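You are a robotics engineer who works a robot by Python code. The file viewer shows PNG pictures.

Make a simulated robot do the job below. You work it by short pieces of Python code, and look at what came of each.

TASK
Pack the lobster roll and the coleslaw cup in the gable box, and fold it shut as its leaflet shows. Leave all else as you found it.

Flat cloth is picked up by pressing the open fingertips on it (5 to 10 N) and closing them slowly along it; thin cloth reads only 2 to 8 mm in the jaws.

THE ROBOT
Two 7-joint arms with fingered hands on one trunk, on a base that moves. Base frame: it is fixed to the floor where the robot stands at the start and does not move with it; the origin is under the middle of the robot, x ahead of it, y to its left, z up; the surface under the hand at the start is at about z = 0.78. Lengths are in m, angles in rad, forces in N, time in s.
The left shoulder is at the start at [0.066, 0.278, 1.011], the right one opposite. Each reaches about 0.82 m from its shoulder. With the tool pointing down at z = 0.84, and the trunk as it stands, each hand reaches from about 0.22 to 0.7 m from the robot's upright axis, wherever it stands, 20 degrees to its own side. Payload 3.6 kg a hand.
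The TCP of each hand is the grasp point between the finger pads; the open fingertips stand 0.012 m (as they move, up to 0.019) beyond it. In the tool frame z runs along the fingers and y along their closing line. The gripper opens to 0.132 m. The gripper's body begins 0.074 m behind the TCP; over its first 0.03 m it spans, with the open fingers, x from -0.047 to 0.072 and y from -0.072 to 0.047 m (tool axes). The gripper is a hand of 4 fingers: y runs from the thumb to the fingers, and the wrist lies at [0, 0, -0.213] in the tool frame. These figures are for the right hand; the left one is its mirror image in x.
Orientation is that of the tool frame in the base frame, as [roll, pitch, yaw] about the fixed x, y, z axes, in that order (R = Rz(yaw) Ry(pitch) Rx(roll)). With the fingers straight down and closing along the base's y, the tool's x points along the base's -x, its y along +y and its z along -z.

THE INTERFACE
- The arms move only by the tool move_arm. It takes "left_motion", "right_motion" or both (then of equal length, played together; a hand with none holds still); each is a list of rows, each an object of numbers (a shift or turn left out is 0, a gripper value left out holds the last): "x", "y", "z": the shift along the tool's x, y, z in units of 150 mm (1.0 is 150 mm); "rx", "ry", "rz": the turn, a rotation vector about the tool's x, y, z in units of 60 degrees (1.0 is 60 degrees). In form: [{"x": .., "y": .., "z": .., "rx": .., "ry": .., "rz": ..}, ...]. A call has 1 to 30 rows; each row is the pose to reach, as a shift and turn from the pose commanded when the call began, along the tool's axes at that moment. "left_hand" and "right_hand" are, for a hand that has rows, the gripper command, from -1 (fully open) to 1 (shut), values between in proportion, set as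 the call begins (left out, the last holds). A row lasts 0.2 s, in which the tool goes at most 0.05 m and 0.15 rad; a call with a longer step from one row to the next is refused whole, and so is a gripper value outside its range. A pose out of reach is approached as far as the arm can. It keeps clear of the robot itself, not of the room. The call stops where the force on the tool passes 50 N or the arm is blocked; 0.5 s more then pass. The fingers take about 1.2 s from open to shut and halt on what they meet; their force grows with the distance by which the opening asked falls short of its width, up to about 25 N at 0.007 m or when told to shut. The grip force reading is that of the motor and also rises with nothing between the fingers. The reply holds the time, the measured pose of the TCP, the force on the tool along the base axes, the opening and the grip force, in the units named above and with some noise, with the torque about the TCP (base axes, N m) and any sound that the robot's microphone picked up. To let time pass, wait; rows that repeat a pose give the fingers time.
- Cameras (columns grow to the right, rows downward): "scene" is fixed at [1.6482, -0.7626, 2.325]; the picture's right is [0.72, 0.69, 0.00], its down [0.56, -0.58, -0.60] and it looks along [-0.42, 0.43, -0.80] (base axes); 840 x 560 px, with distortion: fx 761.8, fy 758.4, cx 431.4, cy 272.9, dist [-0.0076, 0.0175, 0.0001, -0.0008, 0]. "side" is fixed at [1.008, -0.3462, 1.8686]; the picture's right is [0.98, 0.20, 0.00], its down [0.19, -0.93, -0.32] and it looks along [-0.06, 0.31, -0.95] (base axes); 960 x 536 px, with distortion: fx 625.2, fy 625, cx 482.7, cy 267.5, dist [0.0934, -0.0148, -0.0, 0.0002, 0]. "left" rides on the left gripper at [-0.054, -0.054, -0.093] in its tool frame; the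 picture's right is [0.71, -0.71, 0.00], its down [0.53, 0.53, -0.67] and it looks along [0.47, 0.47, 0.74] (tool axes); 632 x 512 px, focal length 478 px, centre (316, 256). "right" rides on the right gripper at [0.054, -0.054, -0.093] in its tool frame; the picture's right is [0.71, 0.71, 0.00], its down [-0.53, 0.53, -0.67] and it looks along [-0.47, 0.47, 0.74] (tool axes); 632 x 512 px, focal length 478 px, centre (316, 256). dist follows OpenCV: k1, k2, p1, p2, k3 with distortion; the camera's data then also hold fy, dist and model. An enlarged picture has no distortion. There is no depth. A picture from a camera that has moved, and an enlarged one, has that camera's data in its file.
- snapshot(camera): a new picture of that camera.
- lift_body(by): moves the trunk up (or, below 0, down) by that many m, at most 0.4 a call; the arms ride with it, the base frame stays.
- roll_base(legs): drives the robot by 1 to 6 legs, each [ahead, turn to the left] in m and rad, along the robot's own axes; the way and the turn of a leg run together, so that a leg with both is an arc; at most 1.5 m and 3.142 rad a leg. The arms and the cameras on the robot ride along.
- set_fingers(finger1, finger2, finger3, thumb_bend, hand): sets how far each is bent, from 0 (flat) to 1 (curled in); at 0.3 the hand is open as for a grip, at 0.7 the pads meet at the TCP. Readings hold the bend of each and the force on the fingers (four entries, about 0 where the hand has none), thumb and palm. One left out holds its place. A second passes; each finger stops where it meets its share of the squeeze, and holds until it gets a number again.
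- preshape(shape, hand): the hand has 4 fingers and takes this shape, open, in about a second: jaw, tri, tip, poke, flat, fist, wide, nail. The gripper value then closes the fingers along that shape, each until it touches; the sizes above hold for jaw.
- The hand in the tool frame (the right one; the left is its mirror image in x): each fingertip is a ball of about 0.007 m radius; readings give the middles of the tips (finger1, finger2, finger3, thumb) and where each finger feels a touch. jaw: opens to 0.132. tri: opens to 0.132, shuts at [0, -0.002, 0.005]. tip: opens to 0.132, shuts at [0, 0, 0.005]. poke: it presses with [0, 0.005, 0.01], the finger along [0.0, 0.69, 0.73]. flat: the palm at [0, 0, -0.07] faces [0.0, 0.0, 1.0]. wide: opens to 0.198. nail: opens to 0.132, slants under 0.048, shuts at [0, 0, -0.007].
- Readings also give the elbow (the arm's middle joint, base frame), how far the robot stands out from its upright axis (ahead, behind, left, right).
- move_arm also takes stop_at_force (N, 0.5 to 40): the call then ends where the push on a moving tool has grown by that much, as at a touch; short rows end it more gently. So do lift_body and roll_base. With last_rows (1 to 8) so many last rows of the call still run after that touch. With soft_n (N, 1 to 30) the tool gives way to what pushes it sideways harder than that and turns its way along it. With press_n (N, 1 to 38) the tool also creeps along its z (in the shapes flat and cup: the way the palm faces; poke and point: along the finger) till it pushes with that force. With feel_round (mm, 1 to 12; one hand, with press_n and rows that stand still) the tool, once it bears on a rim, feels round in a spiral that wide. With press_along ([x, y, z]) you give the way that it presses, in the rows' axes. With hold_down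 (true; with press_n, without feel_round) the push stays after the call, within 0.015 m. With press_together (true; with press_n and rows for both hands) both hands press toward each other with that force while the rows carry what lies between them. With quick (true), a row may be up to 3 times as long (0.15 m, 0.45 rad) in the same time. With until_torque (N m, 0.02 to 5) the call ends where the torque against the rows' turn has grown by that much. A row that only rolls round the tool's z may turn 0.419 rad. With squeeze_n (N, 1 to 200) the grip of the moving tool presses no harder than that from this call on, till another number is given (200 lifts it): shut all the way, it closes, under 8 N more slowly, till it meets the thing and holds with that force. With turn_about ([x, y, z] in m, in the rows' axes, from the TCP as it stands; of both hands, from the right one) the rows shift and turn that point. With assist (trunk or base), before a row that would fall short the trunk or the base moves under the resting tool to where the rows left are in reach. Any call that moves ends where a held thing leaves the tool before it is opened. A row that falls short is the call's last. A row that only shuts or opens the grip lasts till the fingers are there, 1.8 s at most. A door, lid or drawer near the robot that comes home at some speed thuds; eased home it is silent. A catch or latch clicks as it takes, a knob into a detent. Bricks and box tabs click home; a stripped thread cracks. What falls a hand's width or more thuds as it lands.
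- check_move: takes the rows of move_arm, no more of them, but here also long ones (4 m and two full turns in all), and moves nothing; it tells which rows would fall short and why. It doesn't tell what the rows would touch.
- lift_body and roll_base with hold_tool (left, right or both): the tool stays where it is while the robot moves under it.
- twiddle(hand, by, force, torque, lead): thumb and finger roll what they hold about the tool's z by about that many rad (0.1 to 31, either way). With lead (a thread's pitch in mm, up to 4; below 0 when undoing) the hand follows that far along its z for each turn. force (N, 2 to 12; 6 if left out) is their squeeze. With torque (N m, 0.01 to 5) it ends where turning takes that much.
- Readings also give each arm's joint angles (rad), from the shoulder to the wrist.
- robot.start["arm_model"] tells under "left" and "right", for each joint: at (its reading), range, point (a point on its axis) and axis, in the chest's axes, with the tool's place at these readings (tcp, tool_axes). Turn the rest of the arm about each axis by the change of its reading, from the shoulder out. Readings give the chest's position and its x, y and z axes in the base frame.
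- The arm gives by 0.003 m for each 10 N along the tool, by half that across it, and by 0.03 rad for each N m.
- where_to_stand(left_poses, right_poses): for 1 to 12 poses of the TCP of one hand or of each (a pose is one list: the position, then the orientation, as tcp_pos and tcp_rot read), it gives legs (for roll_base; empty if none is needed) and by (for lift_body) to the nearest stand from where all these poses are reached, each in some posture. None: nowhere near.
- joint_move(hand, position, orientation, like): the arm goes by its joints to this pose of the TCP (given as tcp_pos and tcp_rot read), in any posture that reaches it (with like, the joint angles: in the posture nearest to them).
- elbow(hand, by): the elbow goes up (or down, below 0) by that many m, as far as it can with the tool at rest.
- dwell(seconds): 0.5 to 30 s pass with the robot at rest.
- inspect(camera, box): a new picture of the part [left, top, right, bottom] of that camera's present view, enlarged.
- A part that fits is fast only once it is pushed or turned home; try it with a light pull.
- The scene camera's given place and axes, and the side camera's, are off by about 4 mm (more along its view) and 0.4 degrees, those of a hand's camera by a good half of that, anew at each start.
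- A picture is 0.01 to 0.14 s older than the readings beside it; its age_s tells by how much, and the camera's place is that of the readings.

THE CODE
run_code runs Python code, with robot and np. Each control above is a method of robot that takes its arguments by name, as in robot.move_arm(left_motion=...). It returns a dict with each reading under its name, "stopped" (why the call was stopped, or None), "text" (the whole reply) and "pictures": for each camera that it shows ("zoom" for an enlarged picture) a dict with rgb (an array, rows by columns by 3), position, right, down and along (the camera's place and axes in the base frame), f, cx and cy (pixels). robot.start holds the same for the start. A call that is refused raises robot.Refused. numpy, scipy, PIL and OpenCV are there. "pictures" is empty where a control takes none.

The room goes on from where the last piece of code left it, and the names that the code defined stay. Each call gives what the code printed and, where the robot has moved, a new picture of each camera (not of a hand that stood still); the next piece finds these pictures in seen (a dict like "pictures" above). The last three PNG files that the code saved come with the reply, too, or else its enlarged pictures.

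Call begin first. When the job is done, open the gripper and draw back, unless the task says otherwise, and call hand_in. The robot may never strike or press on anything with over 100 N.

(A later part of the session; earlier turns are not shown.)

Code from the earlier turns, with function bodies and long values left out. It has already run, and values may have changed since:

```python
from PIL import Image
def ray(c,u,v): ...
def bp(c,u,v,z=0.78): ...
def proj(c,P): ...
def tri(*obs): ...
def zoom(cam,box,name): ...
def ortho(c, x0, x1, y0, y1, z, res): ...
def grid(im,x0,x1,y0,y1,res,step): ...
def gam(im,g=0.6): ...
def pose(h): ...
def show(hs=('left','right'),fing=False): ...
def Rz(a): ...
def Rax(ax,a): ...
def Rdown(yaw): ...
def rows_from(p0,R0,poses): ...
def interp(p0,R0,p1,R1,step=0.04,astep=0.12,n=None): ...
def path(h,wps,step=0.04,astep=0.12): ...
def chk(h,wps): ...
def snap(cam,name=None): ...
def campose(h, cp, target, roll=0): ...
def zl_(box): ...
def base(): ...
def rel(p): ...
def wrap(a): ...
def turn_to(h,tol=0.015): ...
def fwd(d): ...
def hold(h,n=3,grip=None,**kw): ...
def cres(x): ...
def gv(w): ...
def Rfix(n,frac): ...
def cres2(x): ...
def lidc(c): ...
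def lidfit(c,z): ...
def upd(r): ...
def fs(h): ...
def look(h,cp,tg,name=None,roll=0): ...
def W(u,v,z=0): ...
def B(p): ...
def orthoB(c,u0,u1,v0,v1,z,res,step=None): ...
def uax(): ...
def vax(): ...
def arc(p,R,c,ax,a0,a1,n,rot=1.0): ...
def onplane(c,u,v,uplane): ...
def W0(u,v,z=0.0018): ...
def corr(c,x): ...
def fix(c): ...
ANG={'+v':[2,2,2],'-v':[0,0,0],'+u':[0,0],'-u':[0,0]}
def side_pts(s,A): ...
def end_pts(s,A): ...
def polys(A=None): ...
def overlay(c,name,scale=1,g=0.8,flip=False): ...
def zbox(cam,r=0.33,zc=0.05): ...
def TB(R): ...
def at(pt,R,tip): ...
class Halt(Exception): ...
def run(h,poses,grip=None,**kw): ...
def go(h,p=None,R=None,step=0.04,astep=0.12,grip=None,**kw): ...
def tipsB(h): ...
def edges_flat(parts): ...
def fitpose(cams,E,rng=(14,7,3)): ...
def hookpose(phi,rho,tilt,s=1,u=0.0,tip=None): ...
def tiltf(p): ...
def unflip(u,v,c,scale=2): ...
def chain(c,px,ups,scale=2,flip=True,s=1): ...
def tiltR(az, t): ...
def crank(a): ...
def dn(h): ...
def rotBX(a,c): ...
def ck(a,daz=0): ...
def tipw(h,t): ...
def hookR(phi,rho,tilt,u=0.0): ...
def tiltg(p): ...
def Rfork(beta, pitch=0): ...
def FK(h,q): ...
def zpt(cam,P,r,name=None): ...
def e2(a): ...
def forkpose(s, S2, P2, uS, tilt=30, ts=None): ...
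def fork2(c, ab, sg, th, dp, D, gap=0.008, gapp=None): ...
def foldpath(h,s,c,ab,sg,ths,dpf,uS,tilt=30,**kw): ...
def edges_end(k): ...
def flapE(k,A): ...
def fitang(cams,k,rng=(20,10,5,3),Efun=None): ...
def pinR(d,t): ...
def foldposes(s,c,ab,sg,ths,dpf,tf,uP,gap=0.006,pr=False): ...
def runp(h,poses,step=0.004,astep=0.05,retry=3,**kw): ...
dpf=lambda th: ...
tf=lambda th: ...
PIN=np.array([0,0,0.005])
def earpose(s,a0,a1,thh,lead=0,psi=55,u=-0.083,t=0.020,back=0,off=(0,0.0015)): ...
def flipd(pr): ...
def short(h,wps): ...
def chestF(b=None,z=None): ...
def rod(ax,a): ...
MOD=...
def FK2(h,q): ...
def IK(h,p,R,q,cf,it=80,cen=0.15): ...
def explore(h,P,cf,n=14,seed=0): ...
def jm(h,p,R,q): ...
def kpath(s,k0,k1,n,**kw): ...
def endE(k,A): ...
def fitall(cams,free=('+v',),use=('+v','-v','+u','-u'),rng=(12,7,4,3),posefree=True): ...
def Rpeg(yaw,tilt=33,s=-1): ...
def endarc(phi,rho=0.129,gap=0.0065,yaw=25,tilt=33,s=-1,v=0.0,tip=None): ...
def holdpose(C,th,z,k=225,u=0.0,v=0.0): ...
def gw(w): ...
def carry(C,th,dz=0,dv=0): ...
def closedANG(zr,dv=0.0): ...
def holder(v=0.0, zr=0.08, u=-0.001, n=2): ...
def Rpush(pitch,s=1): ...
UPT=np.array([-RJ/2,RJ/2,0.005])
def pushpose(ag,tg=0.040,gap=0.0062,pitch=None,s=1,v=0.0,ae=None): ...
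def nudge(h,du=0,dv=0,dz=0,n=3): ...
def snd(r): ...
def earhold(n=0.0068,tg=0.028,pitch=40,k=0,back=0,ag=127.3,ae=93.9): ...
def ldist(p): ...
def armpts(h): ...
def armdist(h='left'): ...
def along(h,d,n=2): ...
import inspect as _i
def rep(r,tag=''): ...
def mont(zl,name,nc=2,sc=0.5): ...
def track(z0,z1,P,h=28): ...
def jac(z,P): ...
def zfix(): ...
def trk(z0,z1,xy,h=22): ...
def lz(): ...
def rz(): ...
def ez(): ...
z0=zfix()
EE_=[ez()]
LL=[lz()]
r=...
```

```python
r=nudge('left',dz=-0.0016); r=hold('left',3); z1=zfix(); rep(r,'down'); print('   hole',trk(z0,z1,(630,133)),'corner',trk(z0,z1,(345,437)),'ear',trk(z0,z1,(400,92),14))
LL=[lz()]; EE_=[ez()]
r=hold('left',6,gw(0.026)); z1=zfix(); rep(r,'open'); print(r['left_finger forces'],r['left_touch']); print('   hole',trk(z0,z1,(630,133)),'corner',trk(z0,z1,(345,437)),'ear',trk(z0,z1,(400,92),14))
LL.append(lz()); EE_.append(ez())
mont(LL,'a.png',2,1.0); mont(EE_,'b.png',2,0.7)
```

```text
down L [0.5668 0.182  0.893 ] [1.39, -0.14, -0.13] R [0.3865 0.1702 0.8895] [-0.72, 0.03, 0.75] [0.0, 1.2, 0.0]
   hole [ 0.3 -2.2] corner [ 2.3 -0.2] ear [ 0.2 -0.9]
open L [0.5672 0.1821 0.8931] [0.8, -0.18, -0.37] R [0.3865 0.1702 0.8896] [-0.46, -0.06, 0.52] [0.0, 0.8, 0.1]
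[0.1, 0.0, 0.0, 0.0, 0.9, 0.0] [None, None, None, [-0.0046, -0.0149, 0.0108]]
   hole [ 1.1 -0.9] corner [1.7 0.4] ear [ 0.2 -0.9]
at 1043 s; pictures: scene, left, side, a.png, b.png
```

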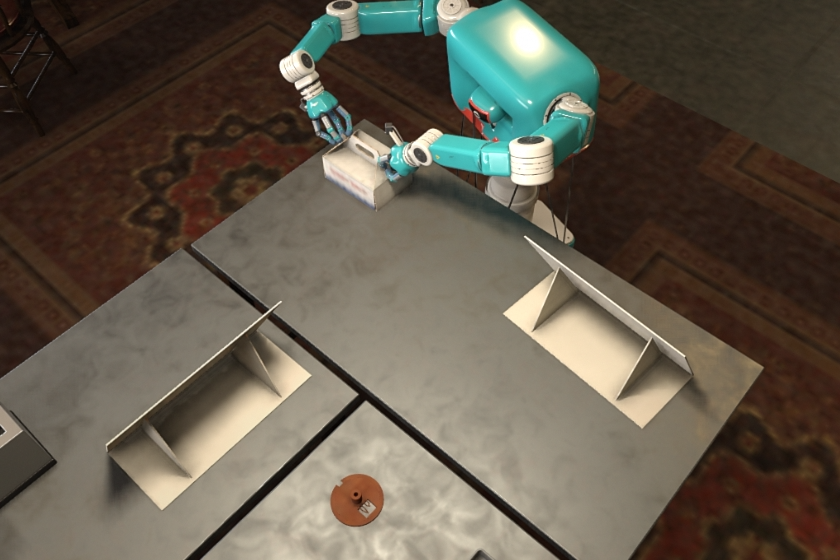

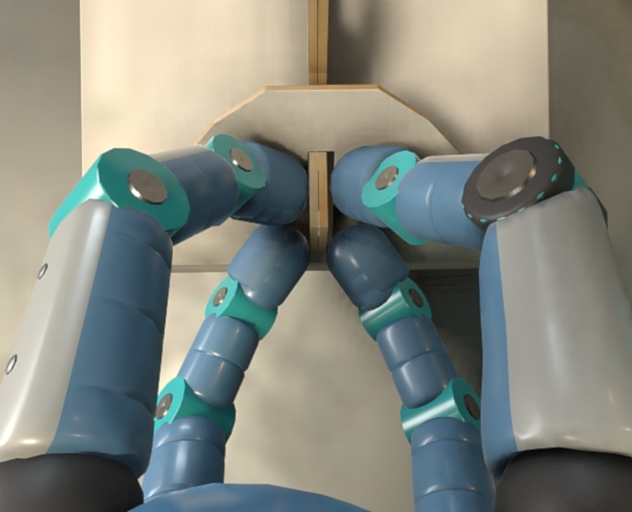

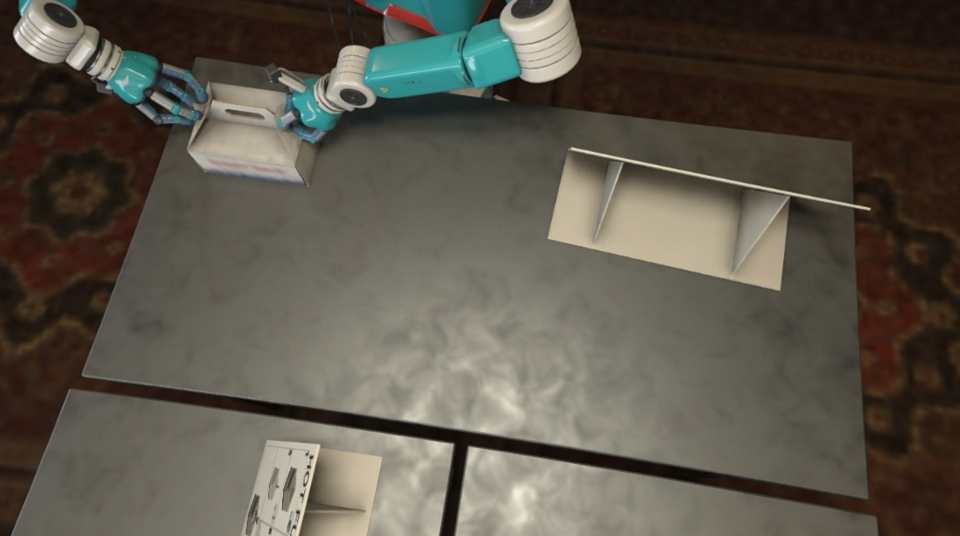

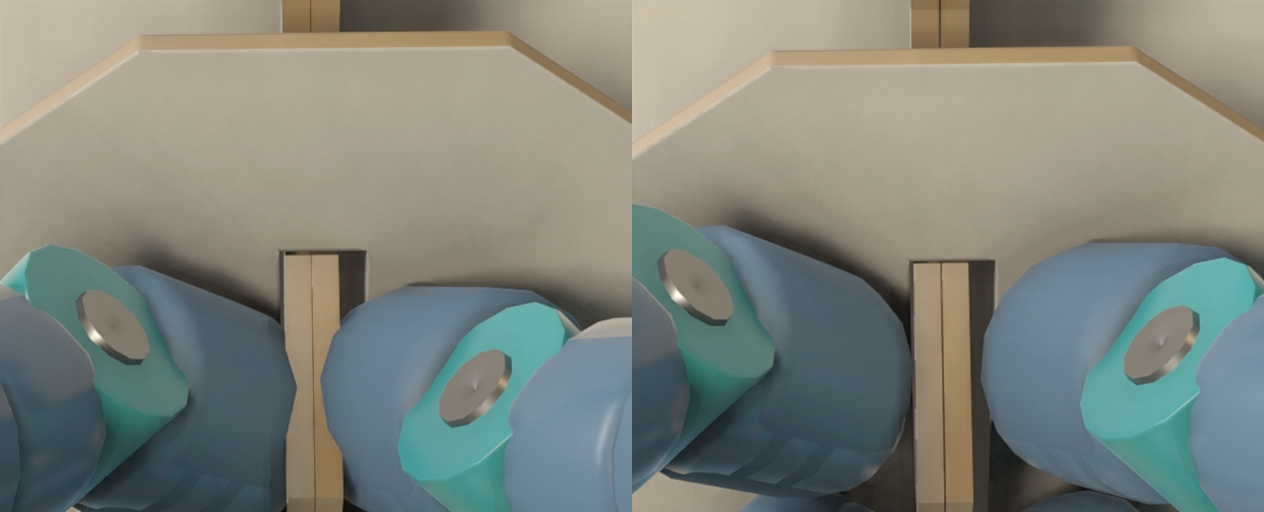

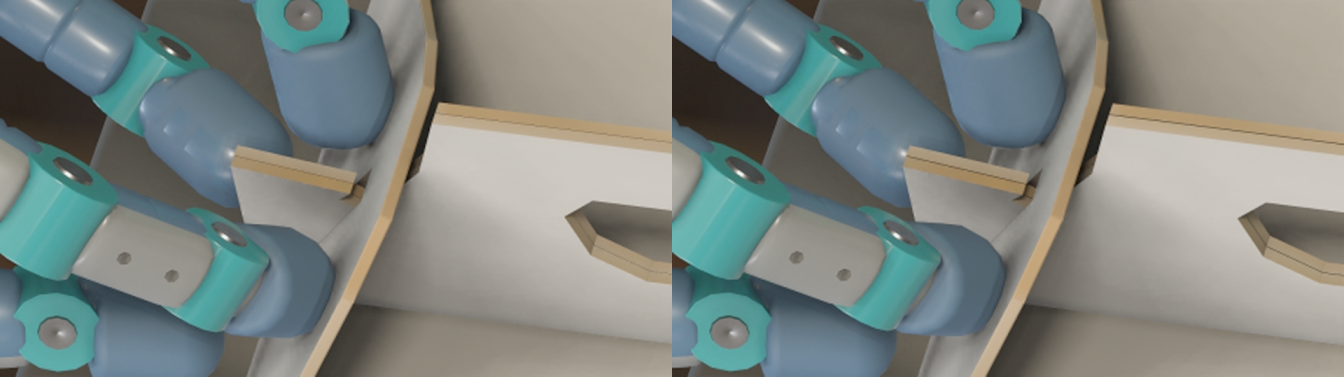

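```python
Z=[zpt('side',W(0.095,-0.072,0.06),0.035),zpt('side',W(-0.095,-0.072,0.06),0.035)]
mont(Z,'a.png',2,0.75)
Z=[zpt('scene',W(0.095,-0.072,0.06),0.04),zpt('scene',W(-0.095,-0.072,0.06),0.04)]
mont(Z,'b.png',2,0.85)
zb=zpt('scene',W(0.0,0,0.10),0.12,'c.png')
```

```text
at 1043 s; pictures: a.png, b.png, c.png
```

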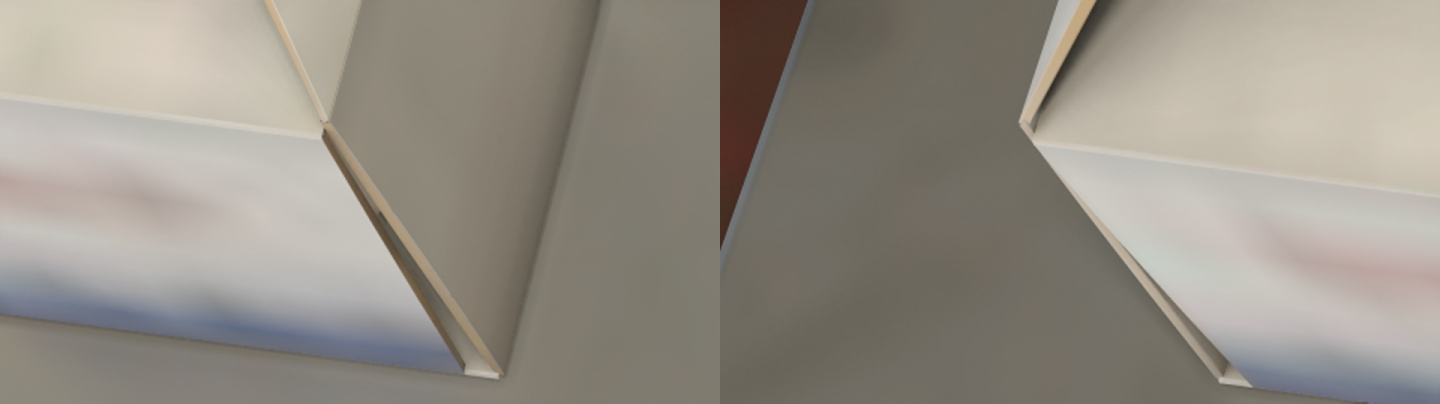

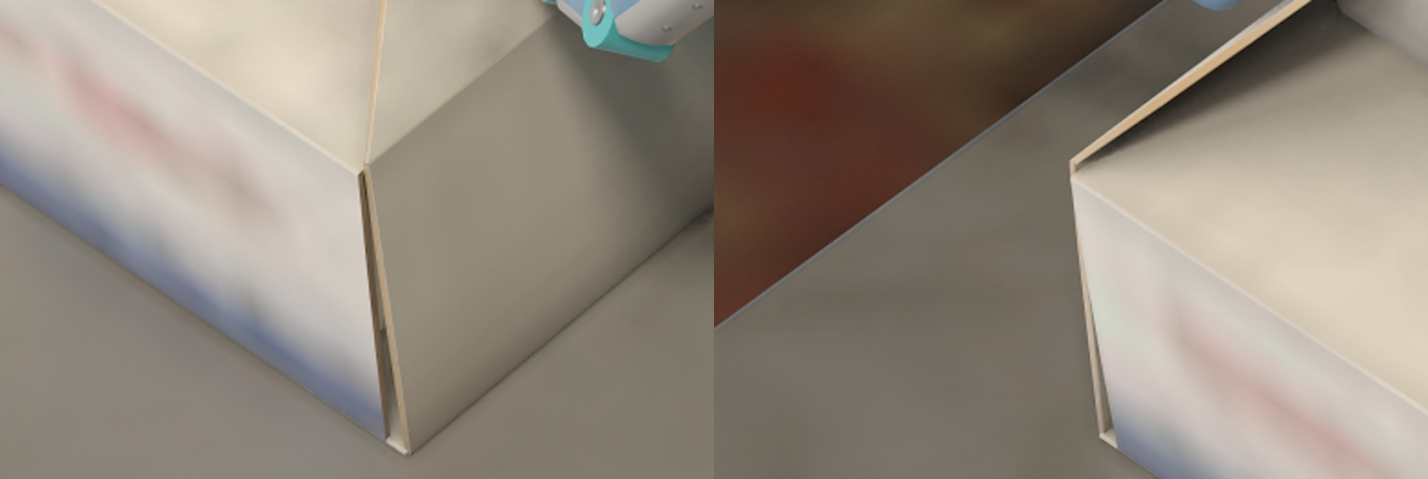

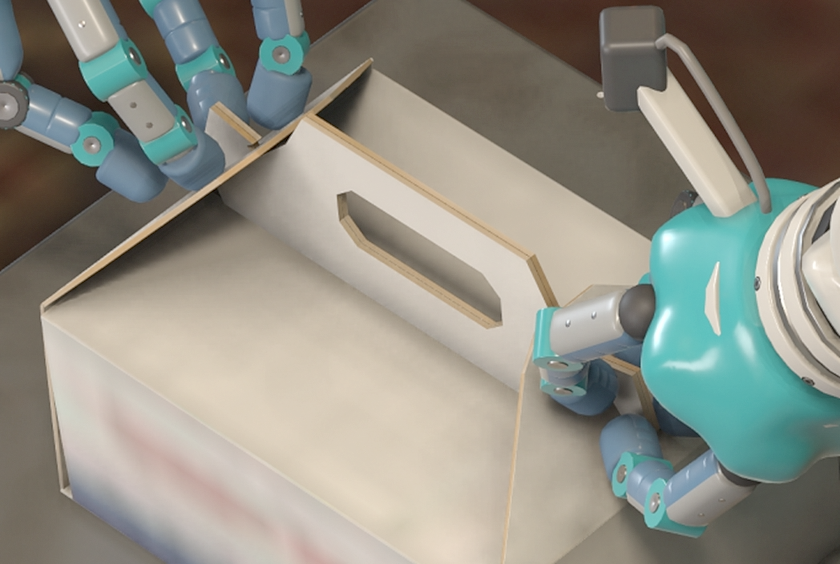

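```python
def cz(s): return zpt('side',W(s*0.095,-0.072,0.075),0.025)
def gmove(h,s,dn=0,df=0,ag=133):
    n=-e2(ag-90); f=-e2(ag)      # inward normal, down-outward along the face (for the +u end)
    d=dn*n+df*f; return nudge(h,du=s*d[0],dz=d[1])
print(-e2(43),-e2(133))
z0=zfix(); EE_=[]; CC=[]
r=gmove('right',-1,dn=0.0018); r=hold('right',3); rep(r,'press'); EE_.append(ez()); CC.append(cz(-1))
for k in range(3):
    f=np.linalg.norm(r['right_mean force'])
    r=gmove('right',-1,dn=0.0007 if f<3 else 0,df=0.0015); r=hold('right',3); z1=zfix(); rep(r,k); EE_.append(ez()); CC.append(cz(-1))
    print('   hole',trk(z0,z1,(630,133)))
mont(CC,'a.png',2,0.6); mont(EE_,'b.png',2,0.7)
```

```text
[-0.7314 -0.682 ] [ 0.682  -0.7314]
press L [0.5673 0.1821 0.8929] [0.71, -0.04, 1.03] R [0.3866 0.17   0.89  ] [-1.06, -0.03, 2.05] [0.0, 0.8, 1.2]
0 L [0.5674 0.1821 0.893 ] [0.59, -0.32, -0.02] R [0.3857 0.1697 0.8884] [-1.79, 0.24, 3.71] [0.1, 1.8, 1.9]
   hole [ 0.1 -0. ]
1 L [0.5672 0.1823 0.8932] [0.41, 0.34, 0.96] R [0.3859 0.1714 0.889 ] [-2.22, -0.13, 4.72] [0.1, 3.7, 1.3]
   hole [ 0.3 -0.1]
2 L [0.5673 0.1822 0.8931] [0.91, 0.02, 1.05] R [0.3827 0.1699 0.8854] [-1.65, -0.04, 3.92] [0.1, 1.8, 2.5]
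   hole [0.5 0.1]
at 1050 s; pictures: scene, right, side, a.png, b.png
```

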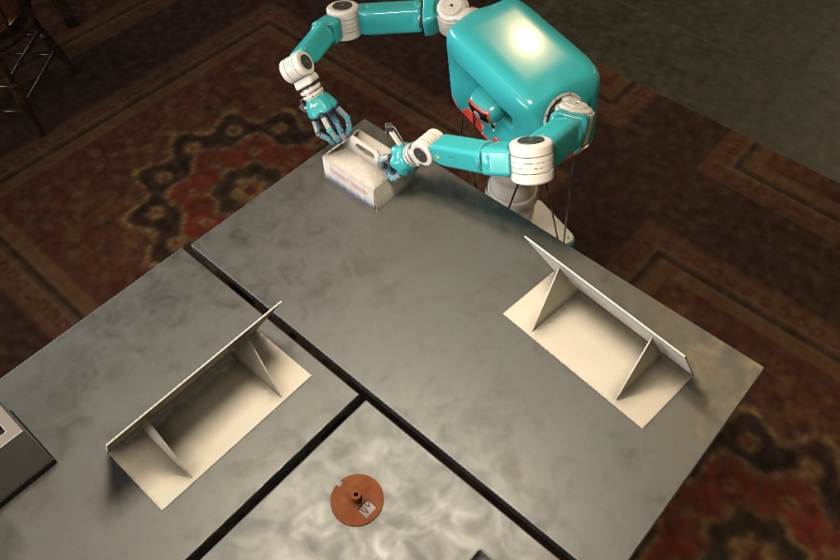

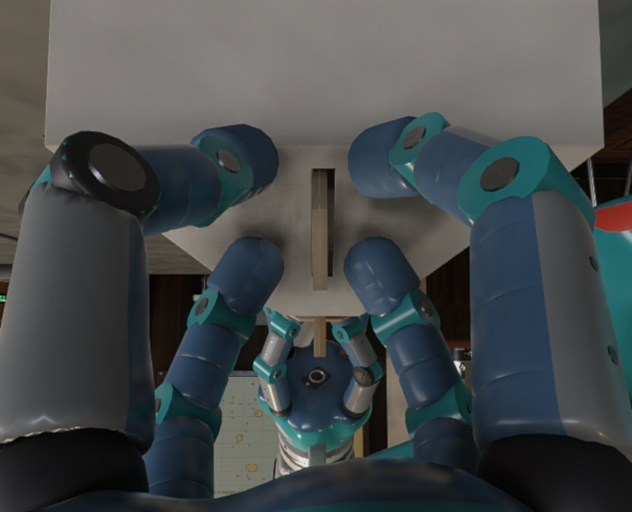

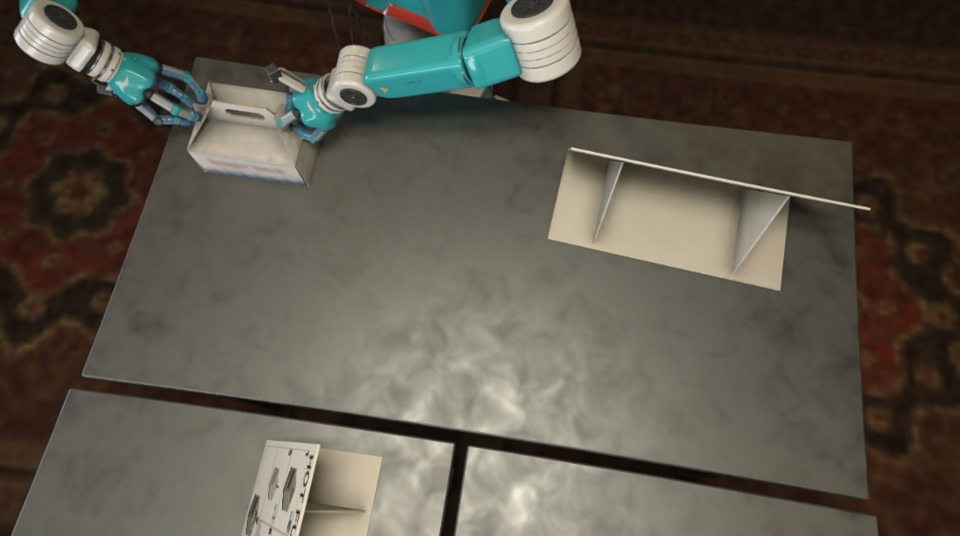

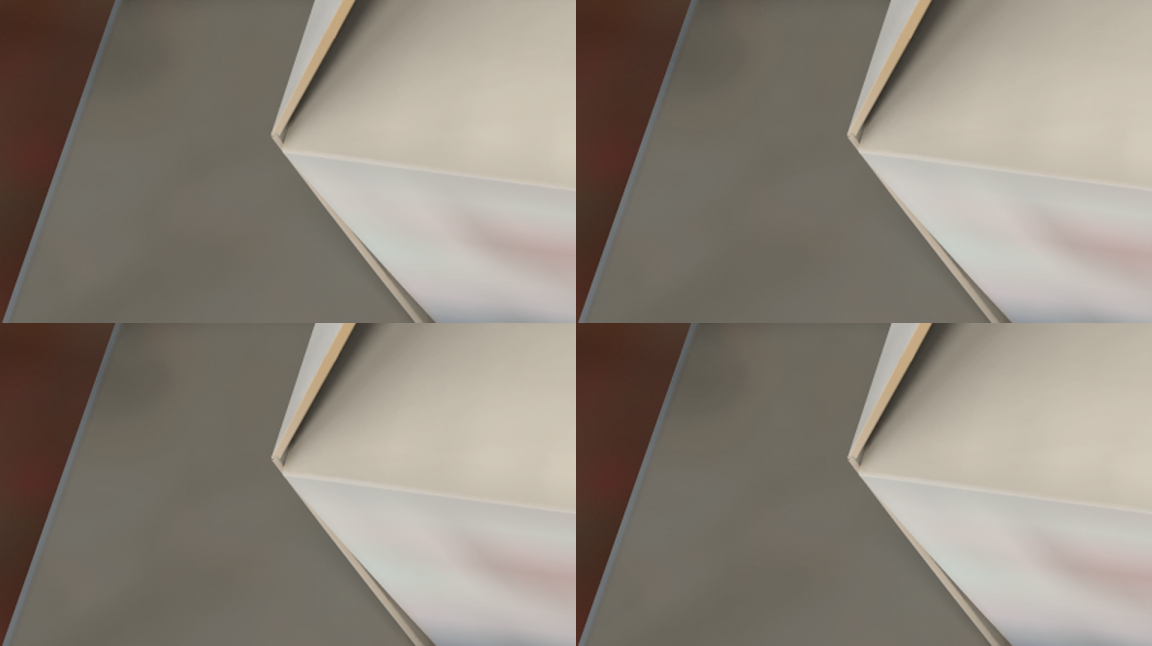

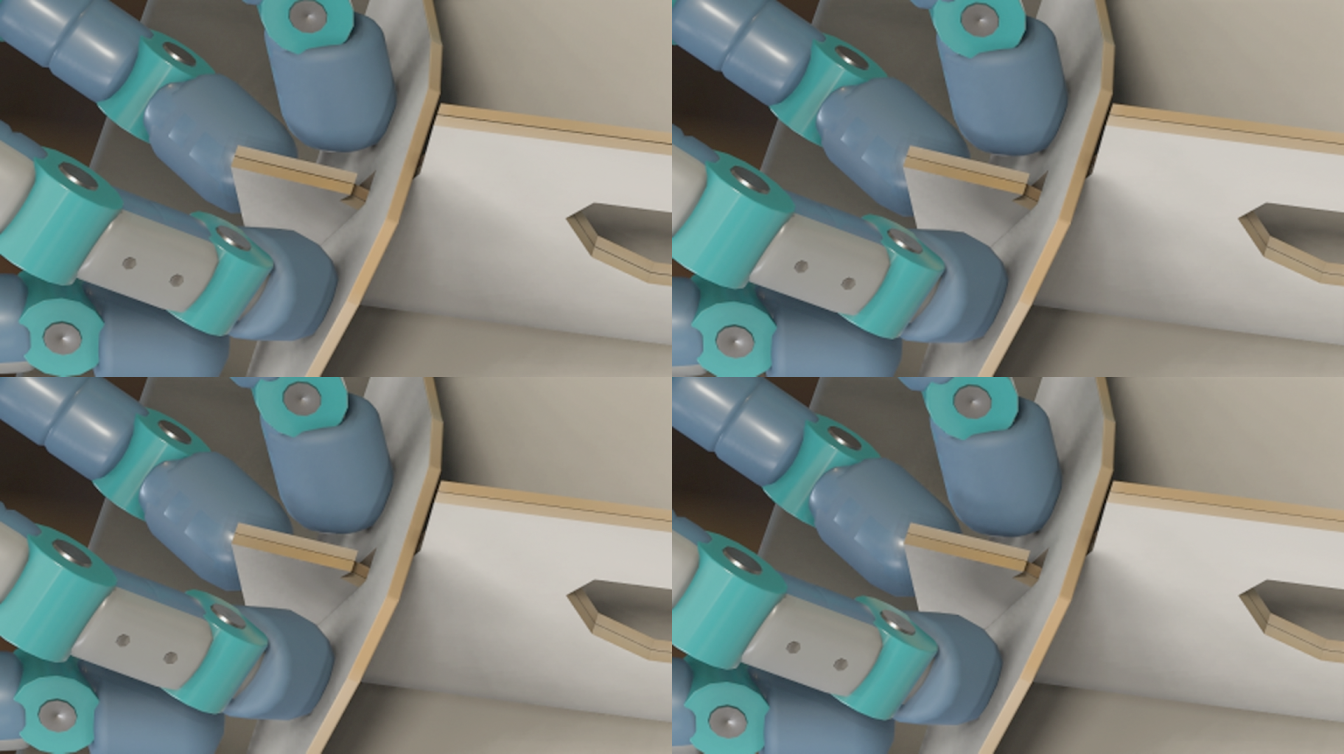

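```python
r=gmove('right',-1,dn=-0.0014); r=hold('right',3); rep(r,'R ease')
r=gmove('left',1,dn=0.0016,ag=129); r=hold('left',3); rep(r,'L in'); print(r['left_finger forces'])
za=zpt('side',W(0,0,0.08),0.15); zb=zpt('scene',W(0,0,0.08),0.15)
ANG.update(closedANG(0.081)); ANG['-u']=[94.2,130]; ANG['+u']=[94.2,128]
fitall([za,zb],free=('-u','+u'),rng=(5,3,2))
def tn(h,s,ae=94.2,ag=130):
    T=tipsB(h); hg=np.array([0.101,0.001])+0.081*e2(ae); o=[]
    for t in T: d=np.array([s*t[0],t[2]])-hg; o.append([d@e2(ag),d@e2(ag-90),t[1]])
    return (np.array(o)*1000).round(1)
print(tn('right',-1)); print(tn('left',1,ag=128))
Image.fromarray(gam(lz()['rgb'],0.7)).save('a.png'); Image.fromarray(gam(za['rgb'],0.7)).save('b.png')
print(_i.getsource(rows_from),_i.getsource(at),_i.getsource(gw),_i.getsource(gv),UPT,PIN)
```

```text
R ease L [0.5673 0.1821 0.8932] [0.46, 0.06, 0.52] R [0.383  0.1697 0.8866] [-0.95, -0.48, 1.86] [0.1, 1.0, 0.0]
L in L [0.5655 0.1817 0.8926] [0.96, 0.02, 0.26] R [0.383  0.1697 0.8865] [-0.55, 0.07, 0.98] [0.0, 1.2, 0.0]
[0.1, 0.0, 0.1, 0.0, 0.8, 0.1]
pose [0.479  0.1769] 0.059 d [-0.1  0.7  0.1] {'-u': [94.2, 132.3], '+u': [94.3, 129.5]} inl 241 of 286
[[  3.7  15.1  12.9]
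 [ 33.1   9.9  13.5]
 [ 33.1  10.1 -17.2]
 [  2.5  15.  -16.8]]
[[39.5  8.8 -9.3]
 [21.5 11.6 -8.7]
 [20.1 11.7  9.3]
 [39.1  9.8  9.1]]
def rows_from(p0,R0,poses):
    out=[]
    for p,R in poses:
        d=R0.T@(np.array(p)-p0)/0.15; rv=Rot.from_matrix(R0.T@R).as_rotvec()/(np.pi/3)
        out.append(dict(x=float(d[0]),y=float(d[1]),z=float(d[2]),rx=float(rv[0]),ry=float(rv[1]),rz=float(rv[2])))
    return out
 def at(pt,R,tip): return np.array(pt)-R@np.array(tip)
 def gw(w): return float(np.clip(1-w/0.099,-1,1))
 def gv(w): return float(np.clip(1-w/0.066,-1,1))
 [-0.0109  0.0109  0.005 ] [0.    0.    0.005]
at 1053 s; pictures: scene, side, a.png, b.png
```

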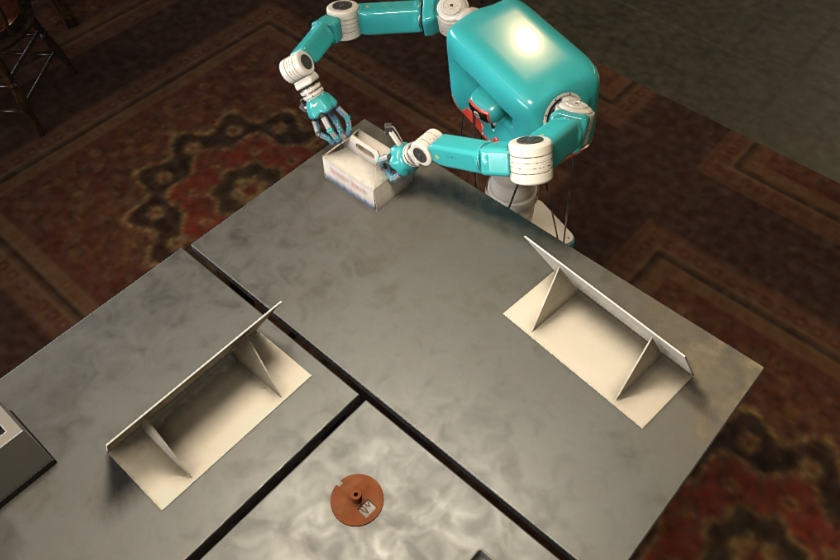

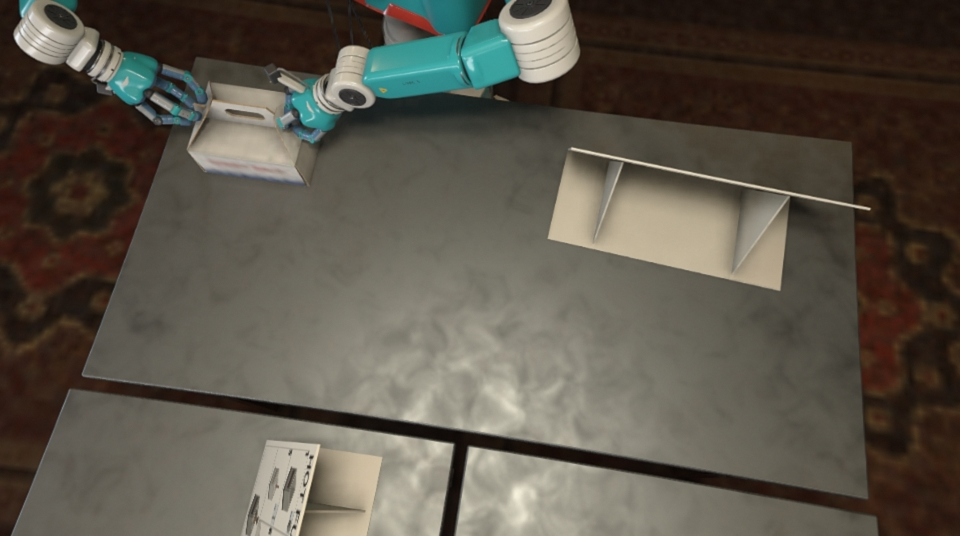

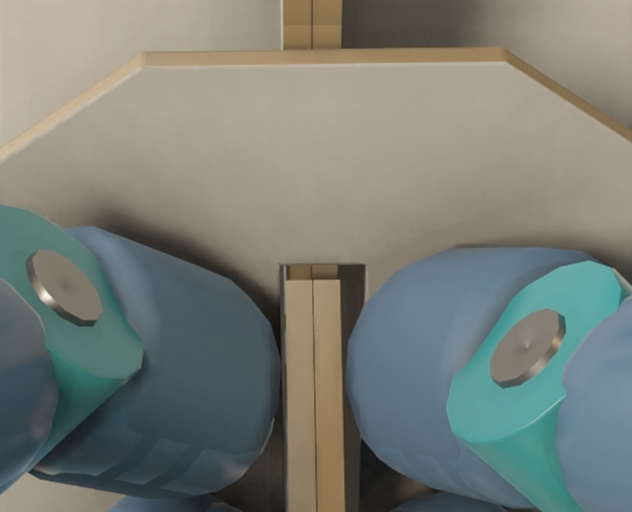

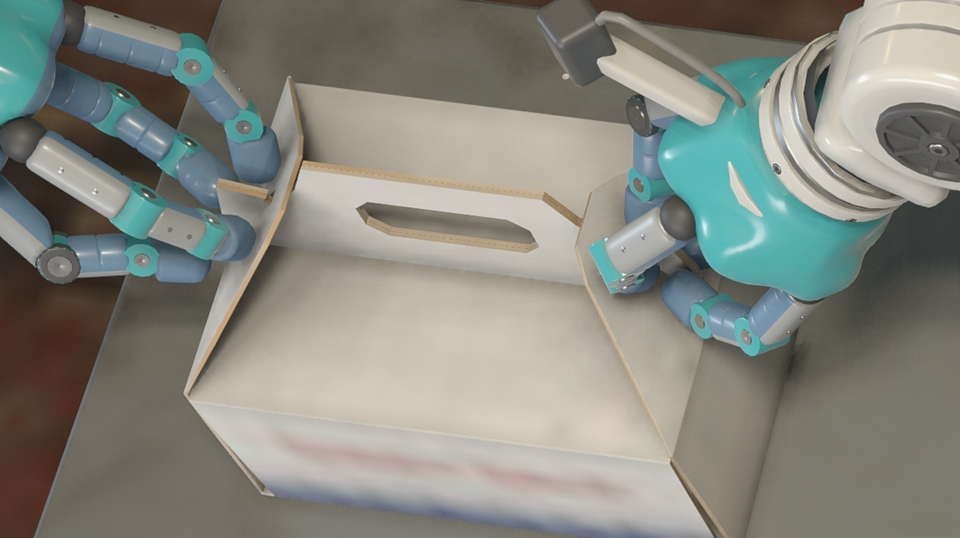

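```python
LOW=np.array([0.0109,-0.0109,0.005])
def gpose(tip,t,n,pitch,s=-1,ae=94.2,ag=131.5,v=-0.0005):
    q=np.array([0.101,0.001])+0.081*e2(ae)+t*e2(ag)+n*e2(ag-90); R=Rpush(pitch,s)
    return at(W(s*q[0],v,q[1]),R,tip),R
print(tn('right',-1,ag=131.5))
EE_=[]
for tip,t,n,pt in ((UPT,0.043,0.0105,48),(UPT,0.052,0.0105,43),(LOW,0.030,0.0100,40),(LOW,0.039,0.0100,38)):
    r=runp('right',[gpose(tip,t,n,pt)],step=0.002); snd(r); r=hold('right',3); rep(r,t); print(r['right_finger forces'],tn('right',-1,ag=131.5).tolist()); EE_.append(ez())
    if np.linalg.norm(r['right_mean force'])>5: break
mont(EE_,'b.png',2,0.7)
```

```text
[[  3.3  15.2  12.9]
 [ 32.9  10.8  13.5]
 [ 32.8  11.  -17.2]
 [  2.1  15.1 -16.8]]
0.043 L [0.566  0.1822 0.8917] [1.01, -0.07, 0.76] R [0.3912 0.172  0.894 ] [-2.64, -1.0, 1.66] [0.0, 2.4, 0.4]
[0.0, 2.4, 0.4, 0.1, 0.0, 0.0] [[14.5, 13.5, 14.8], [44.3, 10.0, 15.3], [43.8, 10.7, -14.5], [13.3, 13.4, -15.0]]
0.052 L [0.5661 0.1823 0.8919] [1.19, 0.07, 0.9] R [0.395  0.1711 0.8975] [-0.96, -0.27, 0.94] [0.0, 1.4, 0.0]
[0.0, 1.4, 0.0, 0.1, 0.1, 0.0] [[19.9, 11.7, 13.6], [50.2, 9.9, 16.0], [49.3, 10.6, -15.8], [18.8, 11.3, -16.1]]
0.03 L [0.566  0.1821 0.8918] [0.95, 0.41, 0.99] R [0.4029 0.1713 0.904 ] [-1.26, 0.1, 0.69] [0.2, 0.0, 0.1]
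[0.2, 0.0, 0.1, 0.0, 1.3, 0.0] [[30.2, 9.4, 13.4], [60.9, 10.0, 13.8], [60.3, 9.7, -16.4], [29.2, 9.0, -16.4]]
0.039 L [0.5663 0.182  0.8918] [1.56, 0.26, 1.81] R [0.4094 0.1734 0.9147] [-0.86, -0.65, 0.92] [0.0, 0.0, 0.0]
[0.0, 0.0, 0.0, 0.0, 1.4, 0.1] [[42.8, 10.9, 15.0], [73.4, 12.9, 15.6], [73.0, 12.5, -14.6], [41.9, 10.4, -14.8]]
at 1062 s; pictures: scene, right, side, b.png
```

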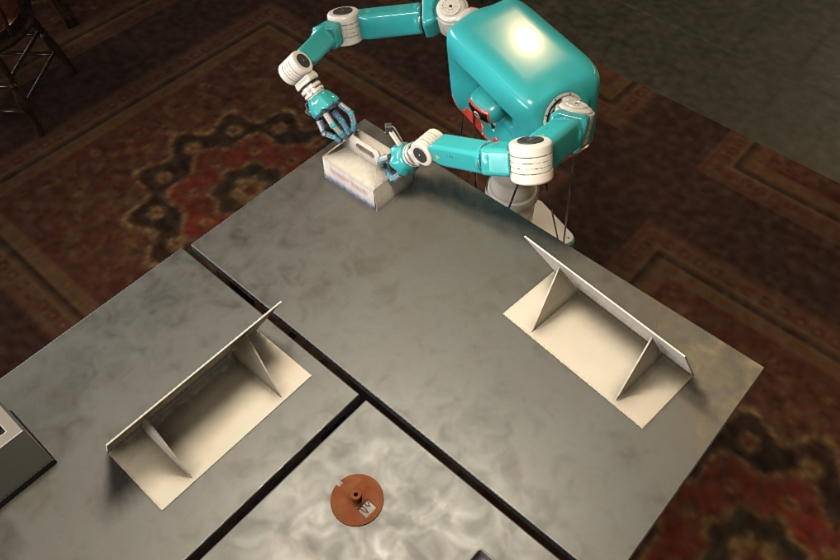

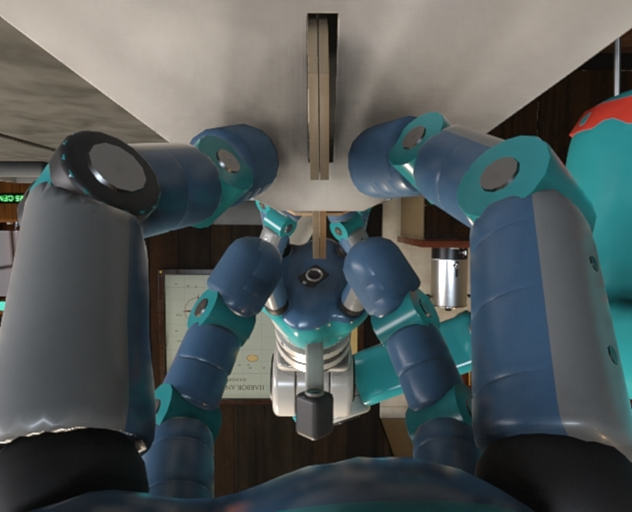

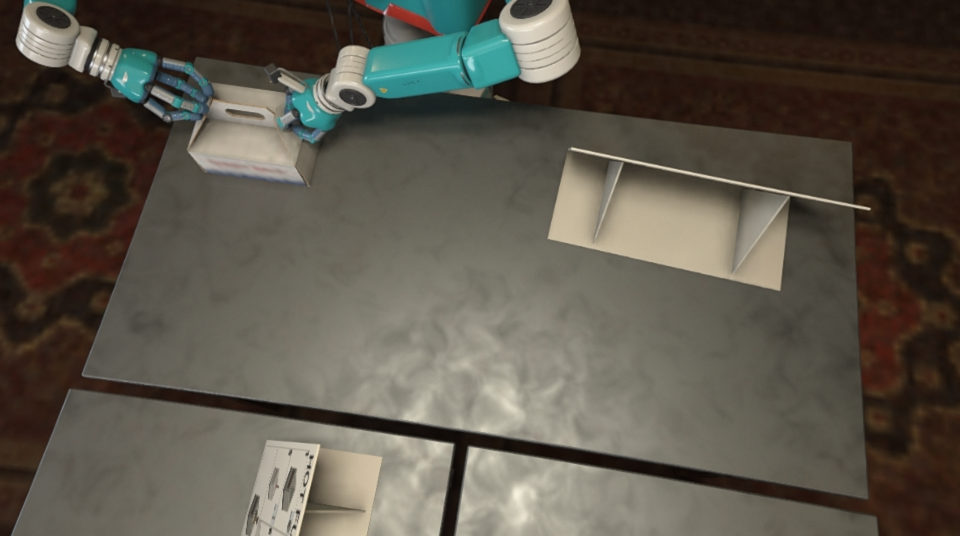

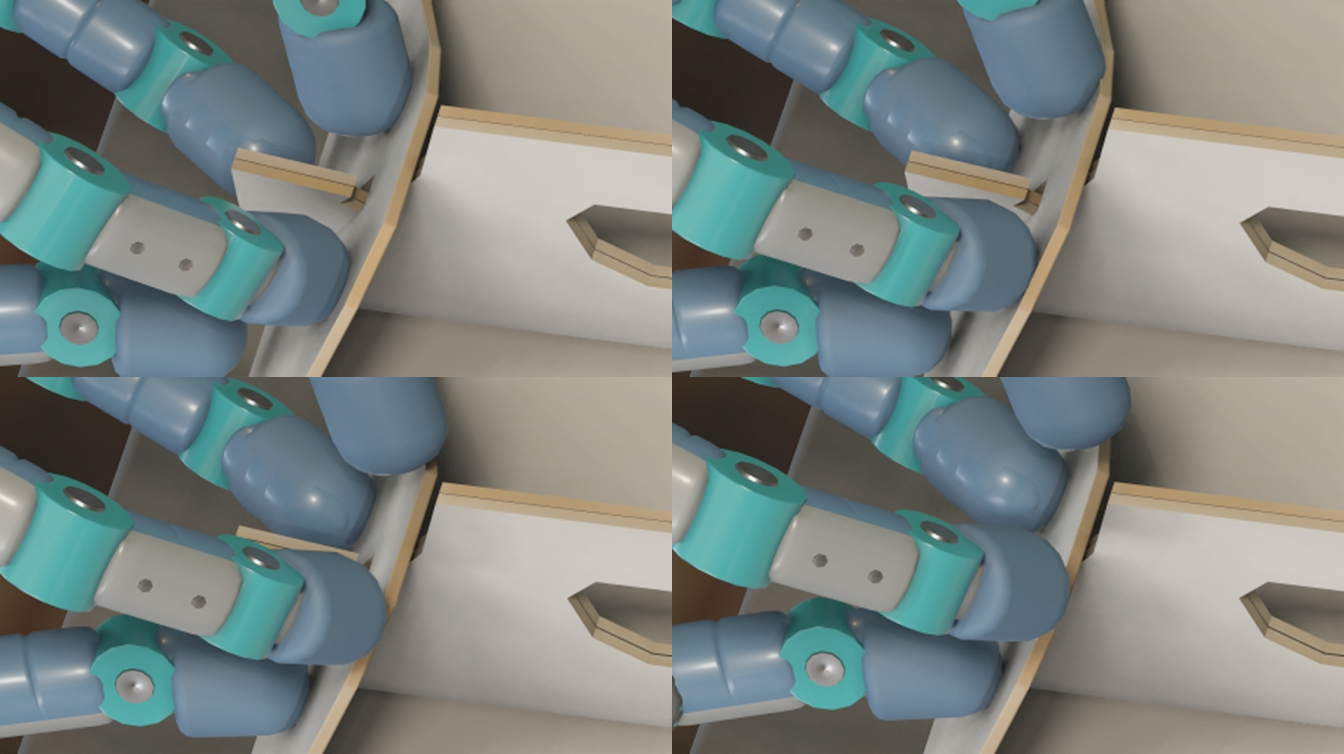

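```python
p,R=pose('right'); print('pitch',np.degrees(np.arcsin(-R[2,2])),r['right_joint angles'],MOD['right'][5].round(2).tolist())
for pt in (38,32,24): print(pt,short('right',[gpose(LOW,0.040,0.0100,pt)]))
print(r['text'][:300])
```

```text
pitch 37.618573473732965 [1.314, 0.88, -0.876, 1.398, 2.227, -1.382, -1.927] [[-1.15, 2.97], [-0.4, 2.57], [-2.57, 2.57], [0.03, 2.51], [-2.86, 2.86], [-2.01, 2.01], [-3.0, 3.0]]
38 every row is in reach
32 every row is in reach
24 every row is in reach
time_s: 1062.2
left_tcp_pos: [0.5663, 0.182, 0.8918]
left_tcp_rot: [-2.573, 0.494, 0.981]
left_contact_force: [1.3, -0.9, 1.8]
left_mean force: [1.56, 0.26, 1.81]
left_moment: [0.03, 0.01, -0.02]
left_grip_width: 0.0235
left_grip_force: 0.0
left_shape: wide
left_bend: [0.68, 0.68, 0.67, 0.63]
left_f
at 1062 s; pictures: scene, side
```

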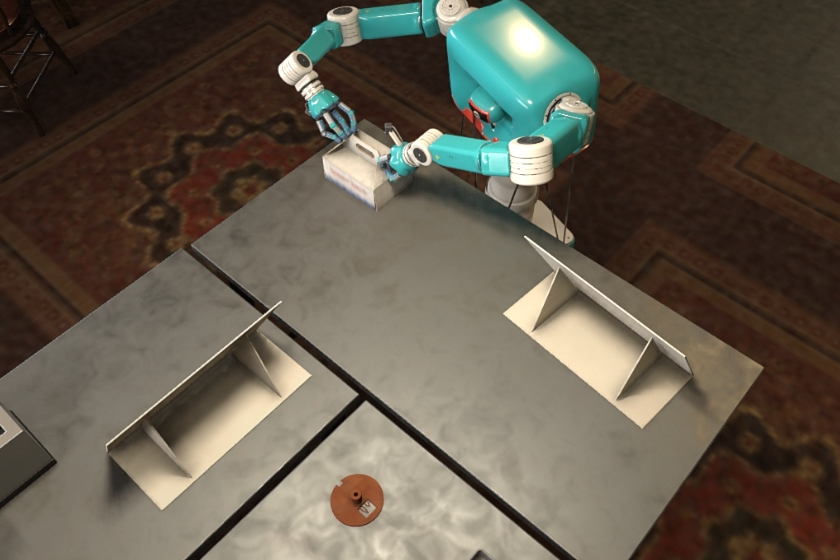

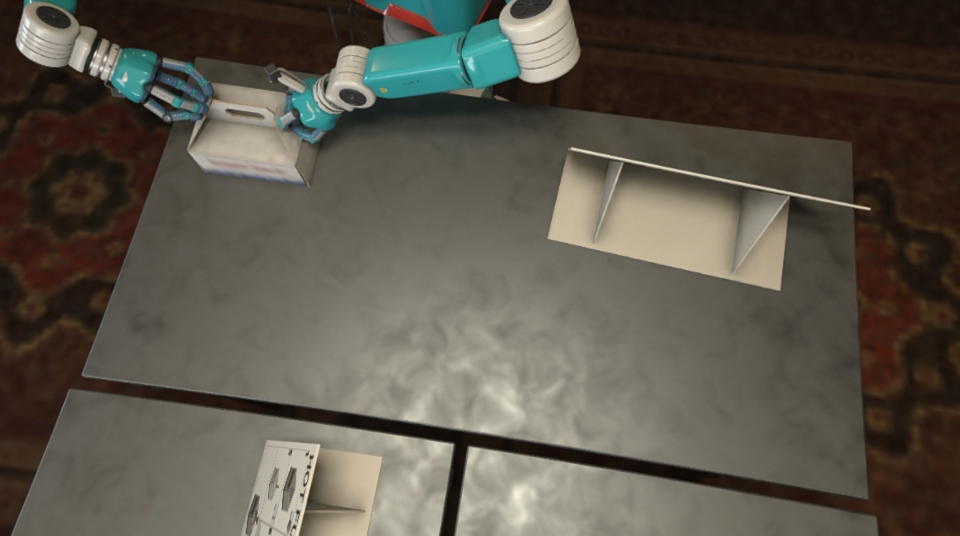

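```python
print(short('right',[gpose(LOW,0.040,0.0100,pt) for pt in (45,51,57)]))
EE_=[]
for pt in (48,57):
    r=runp('right',[gpose(LOW,0.040,0.0103,pt)],step=0.002,astep=0.03); snd(r); r=hold('right',3); rep(r,pt); print(r['right_finger forces'],tn('right',-1,ag=131.5).tolist()); EE_.append(ez())
    if np.linalg.norm(r['right_mean force'])>5: break
mont(EE_,'b.png',2,0.7); zb=zpt('scene',W(-0.06,0,0.115),0.05,'c.png')
```

```text
every row is in reach
48 L [0.5662 0.182  0.8912] [1.47, -0.27, 1.3] R [0.4093 0.1711 0.9085] [-1.11, 0.37, 1.79] [2.0, 0.0, 0.0]
[2.0, 0.0, 0.0, 0.1, 0.1, 0.0] [[37.3, 9.7, 12.8], [67.7, 6.0, 13.3], [67.1, 5.8, -16.9], [37.0, 9.8, -16.6]]
57 L [0.5663 0.1823 0.892 ] [1.74, 0.69, 2.04] R [0.4126 0.1736 0.9117] [-1.13, 0.3, 0.54] [0.7, 0.1, 0.0]
[0.7, 0.1, 0.0, 0.0, 0.0, 0.1] [[41.3, 11.7, 15.3], [71.1, 3.4, 15.6], [70.7, 3.2, -14.6], [41.4, 11.6, -14.4]]
at 1068 s; pictures: scene, right, side, b.png, c.png
```

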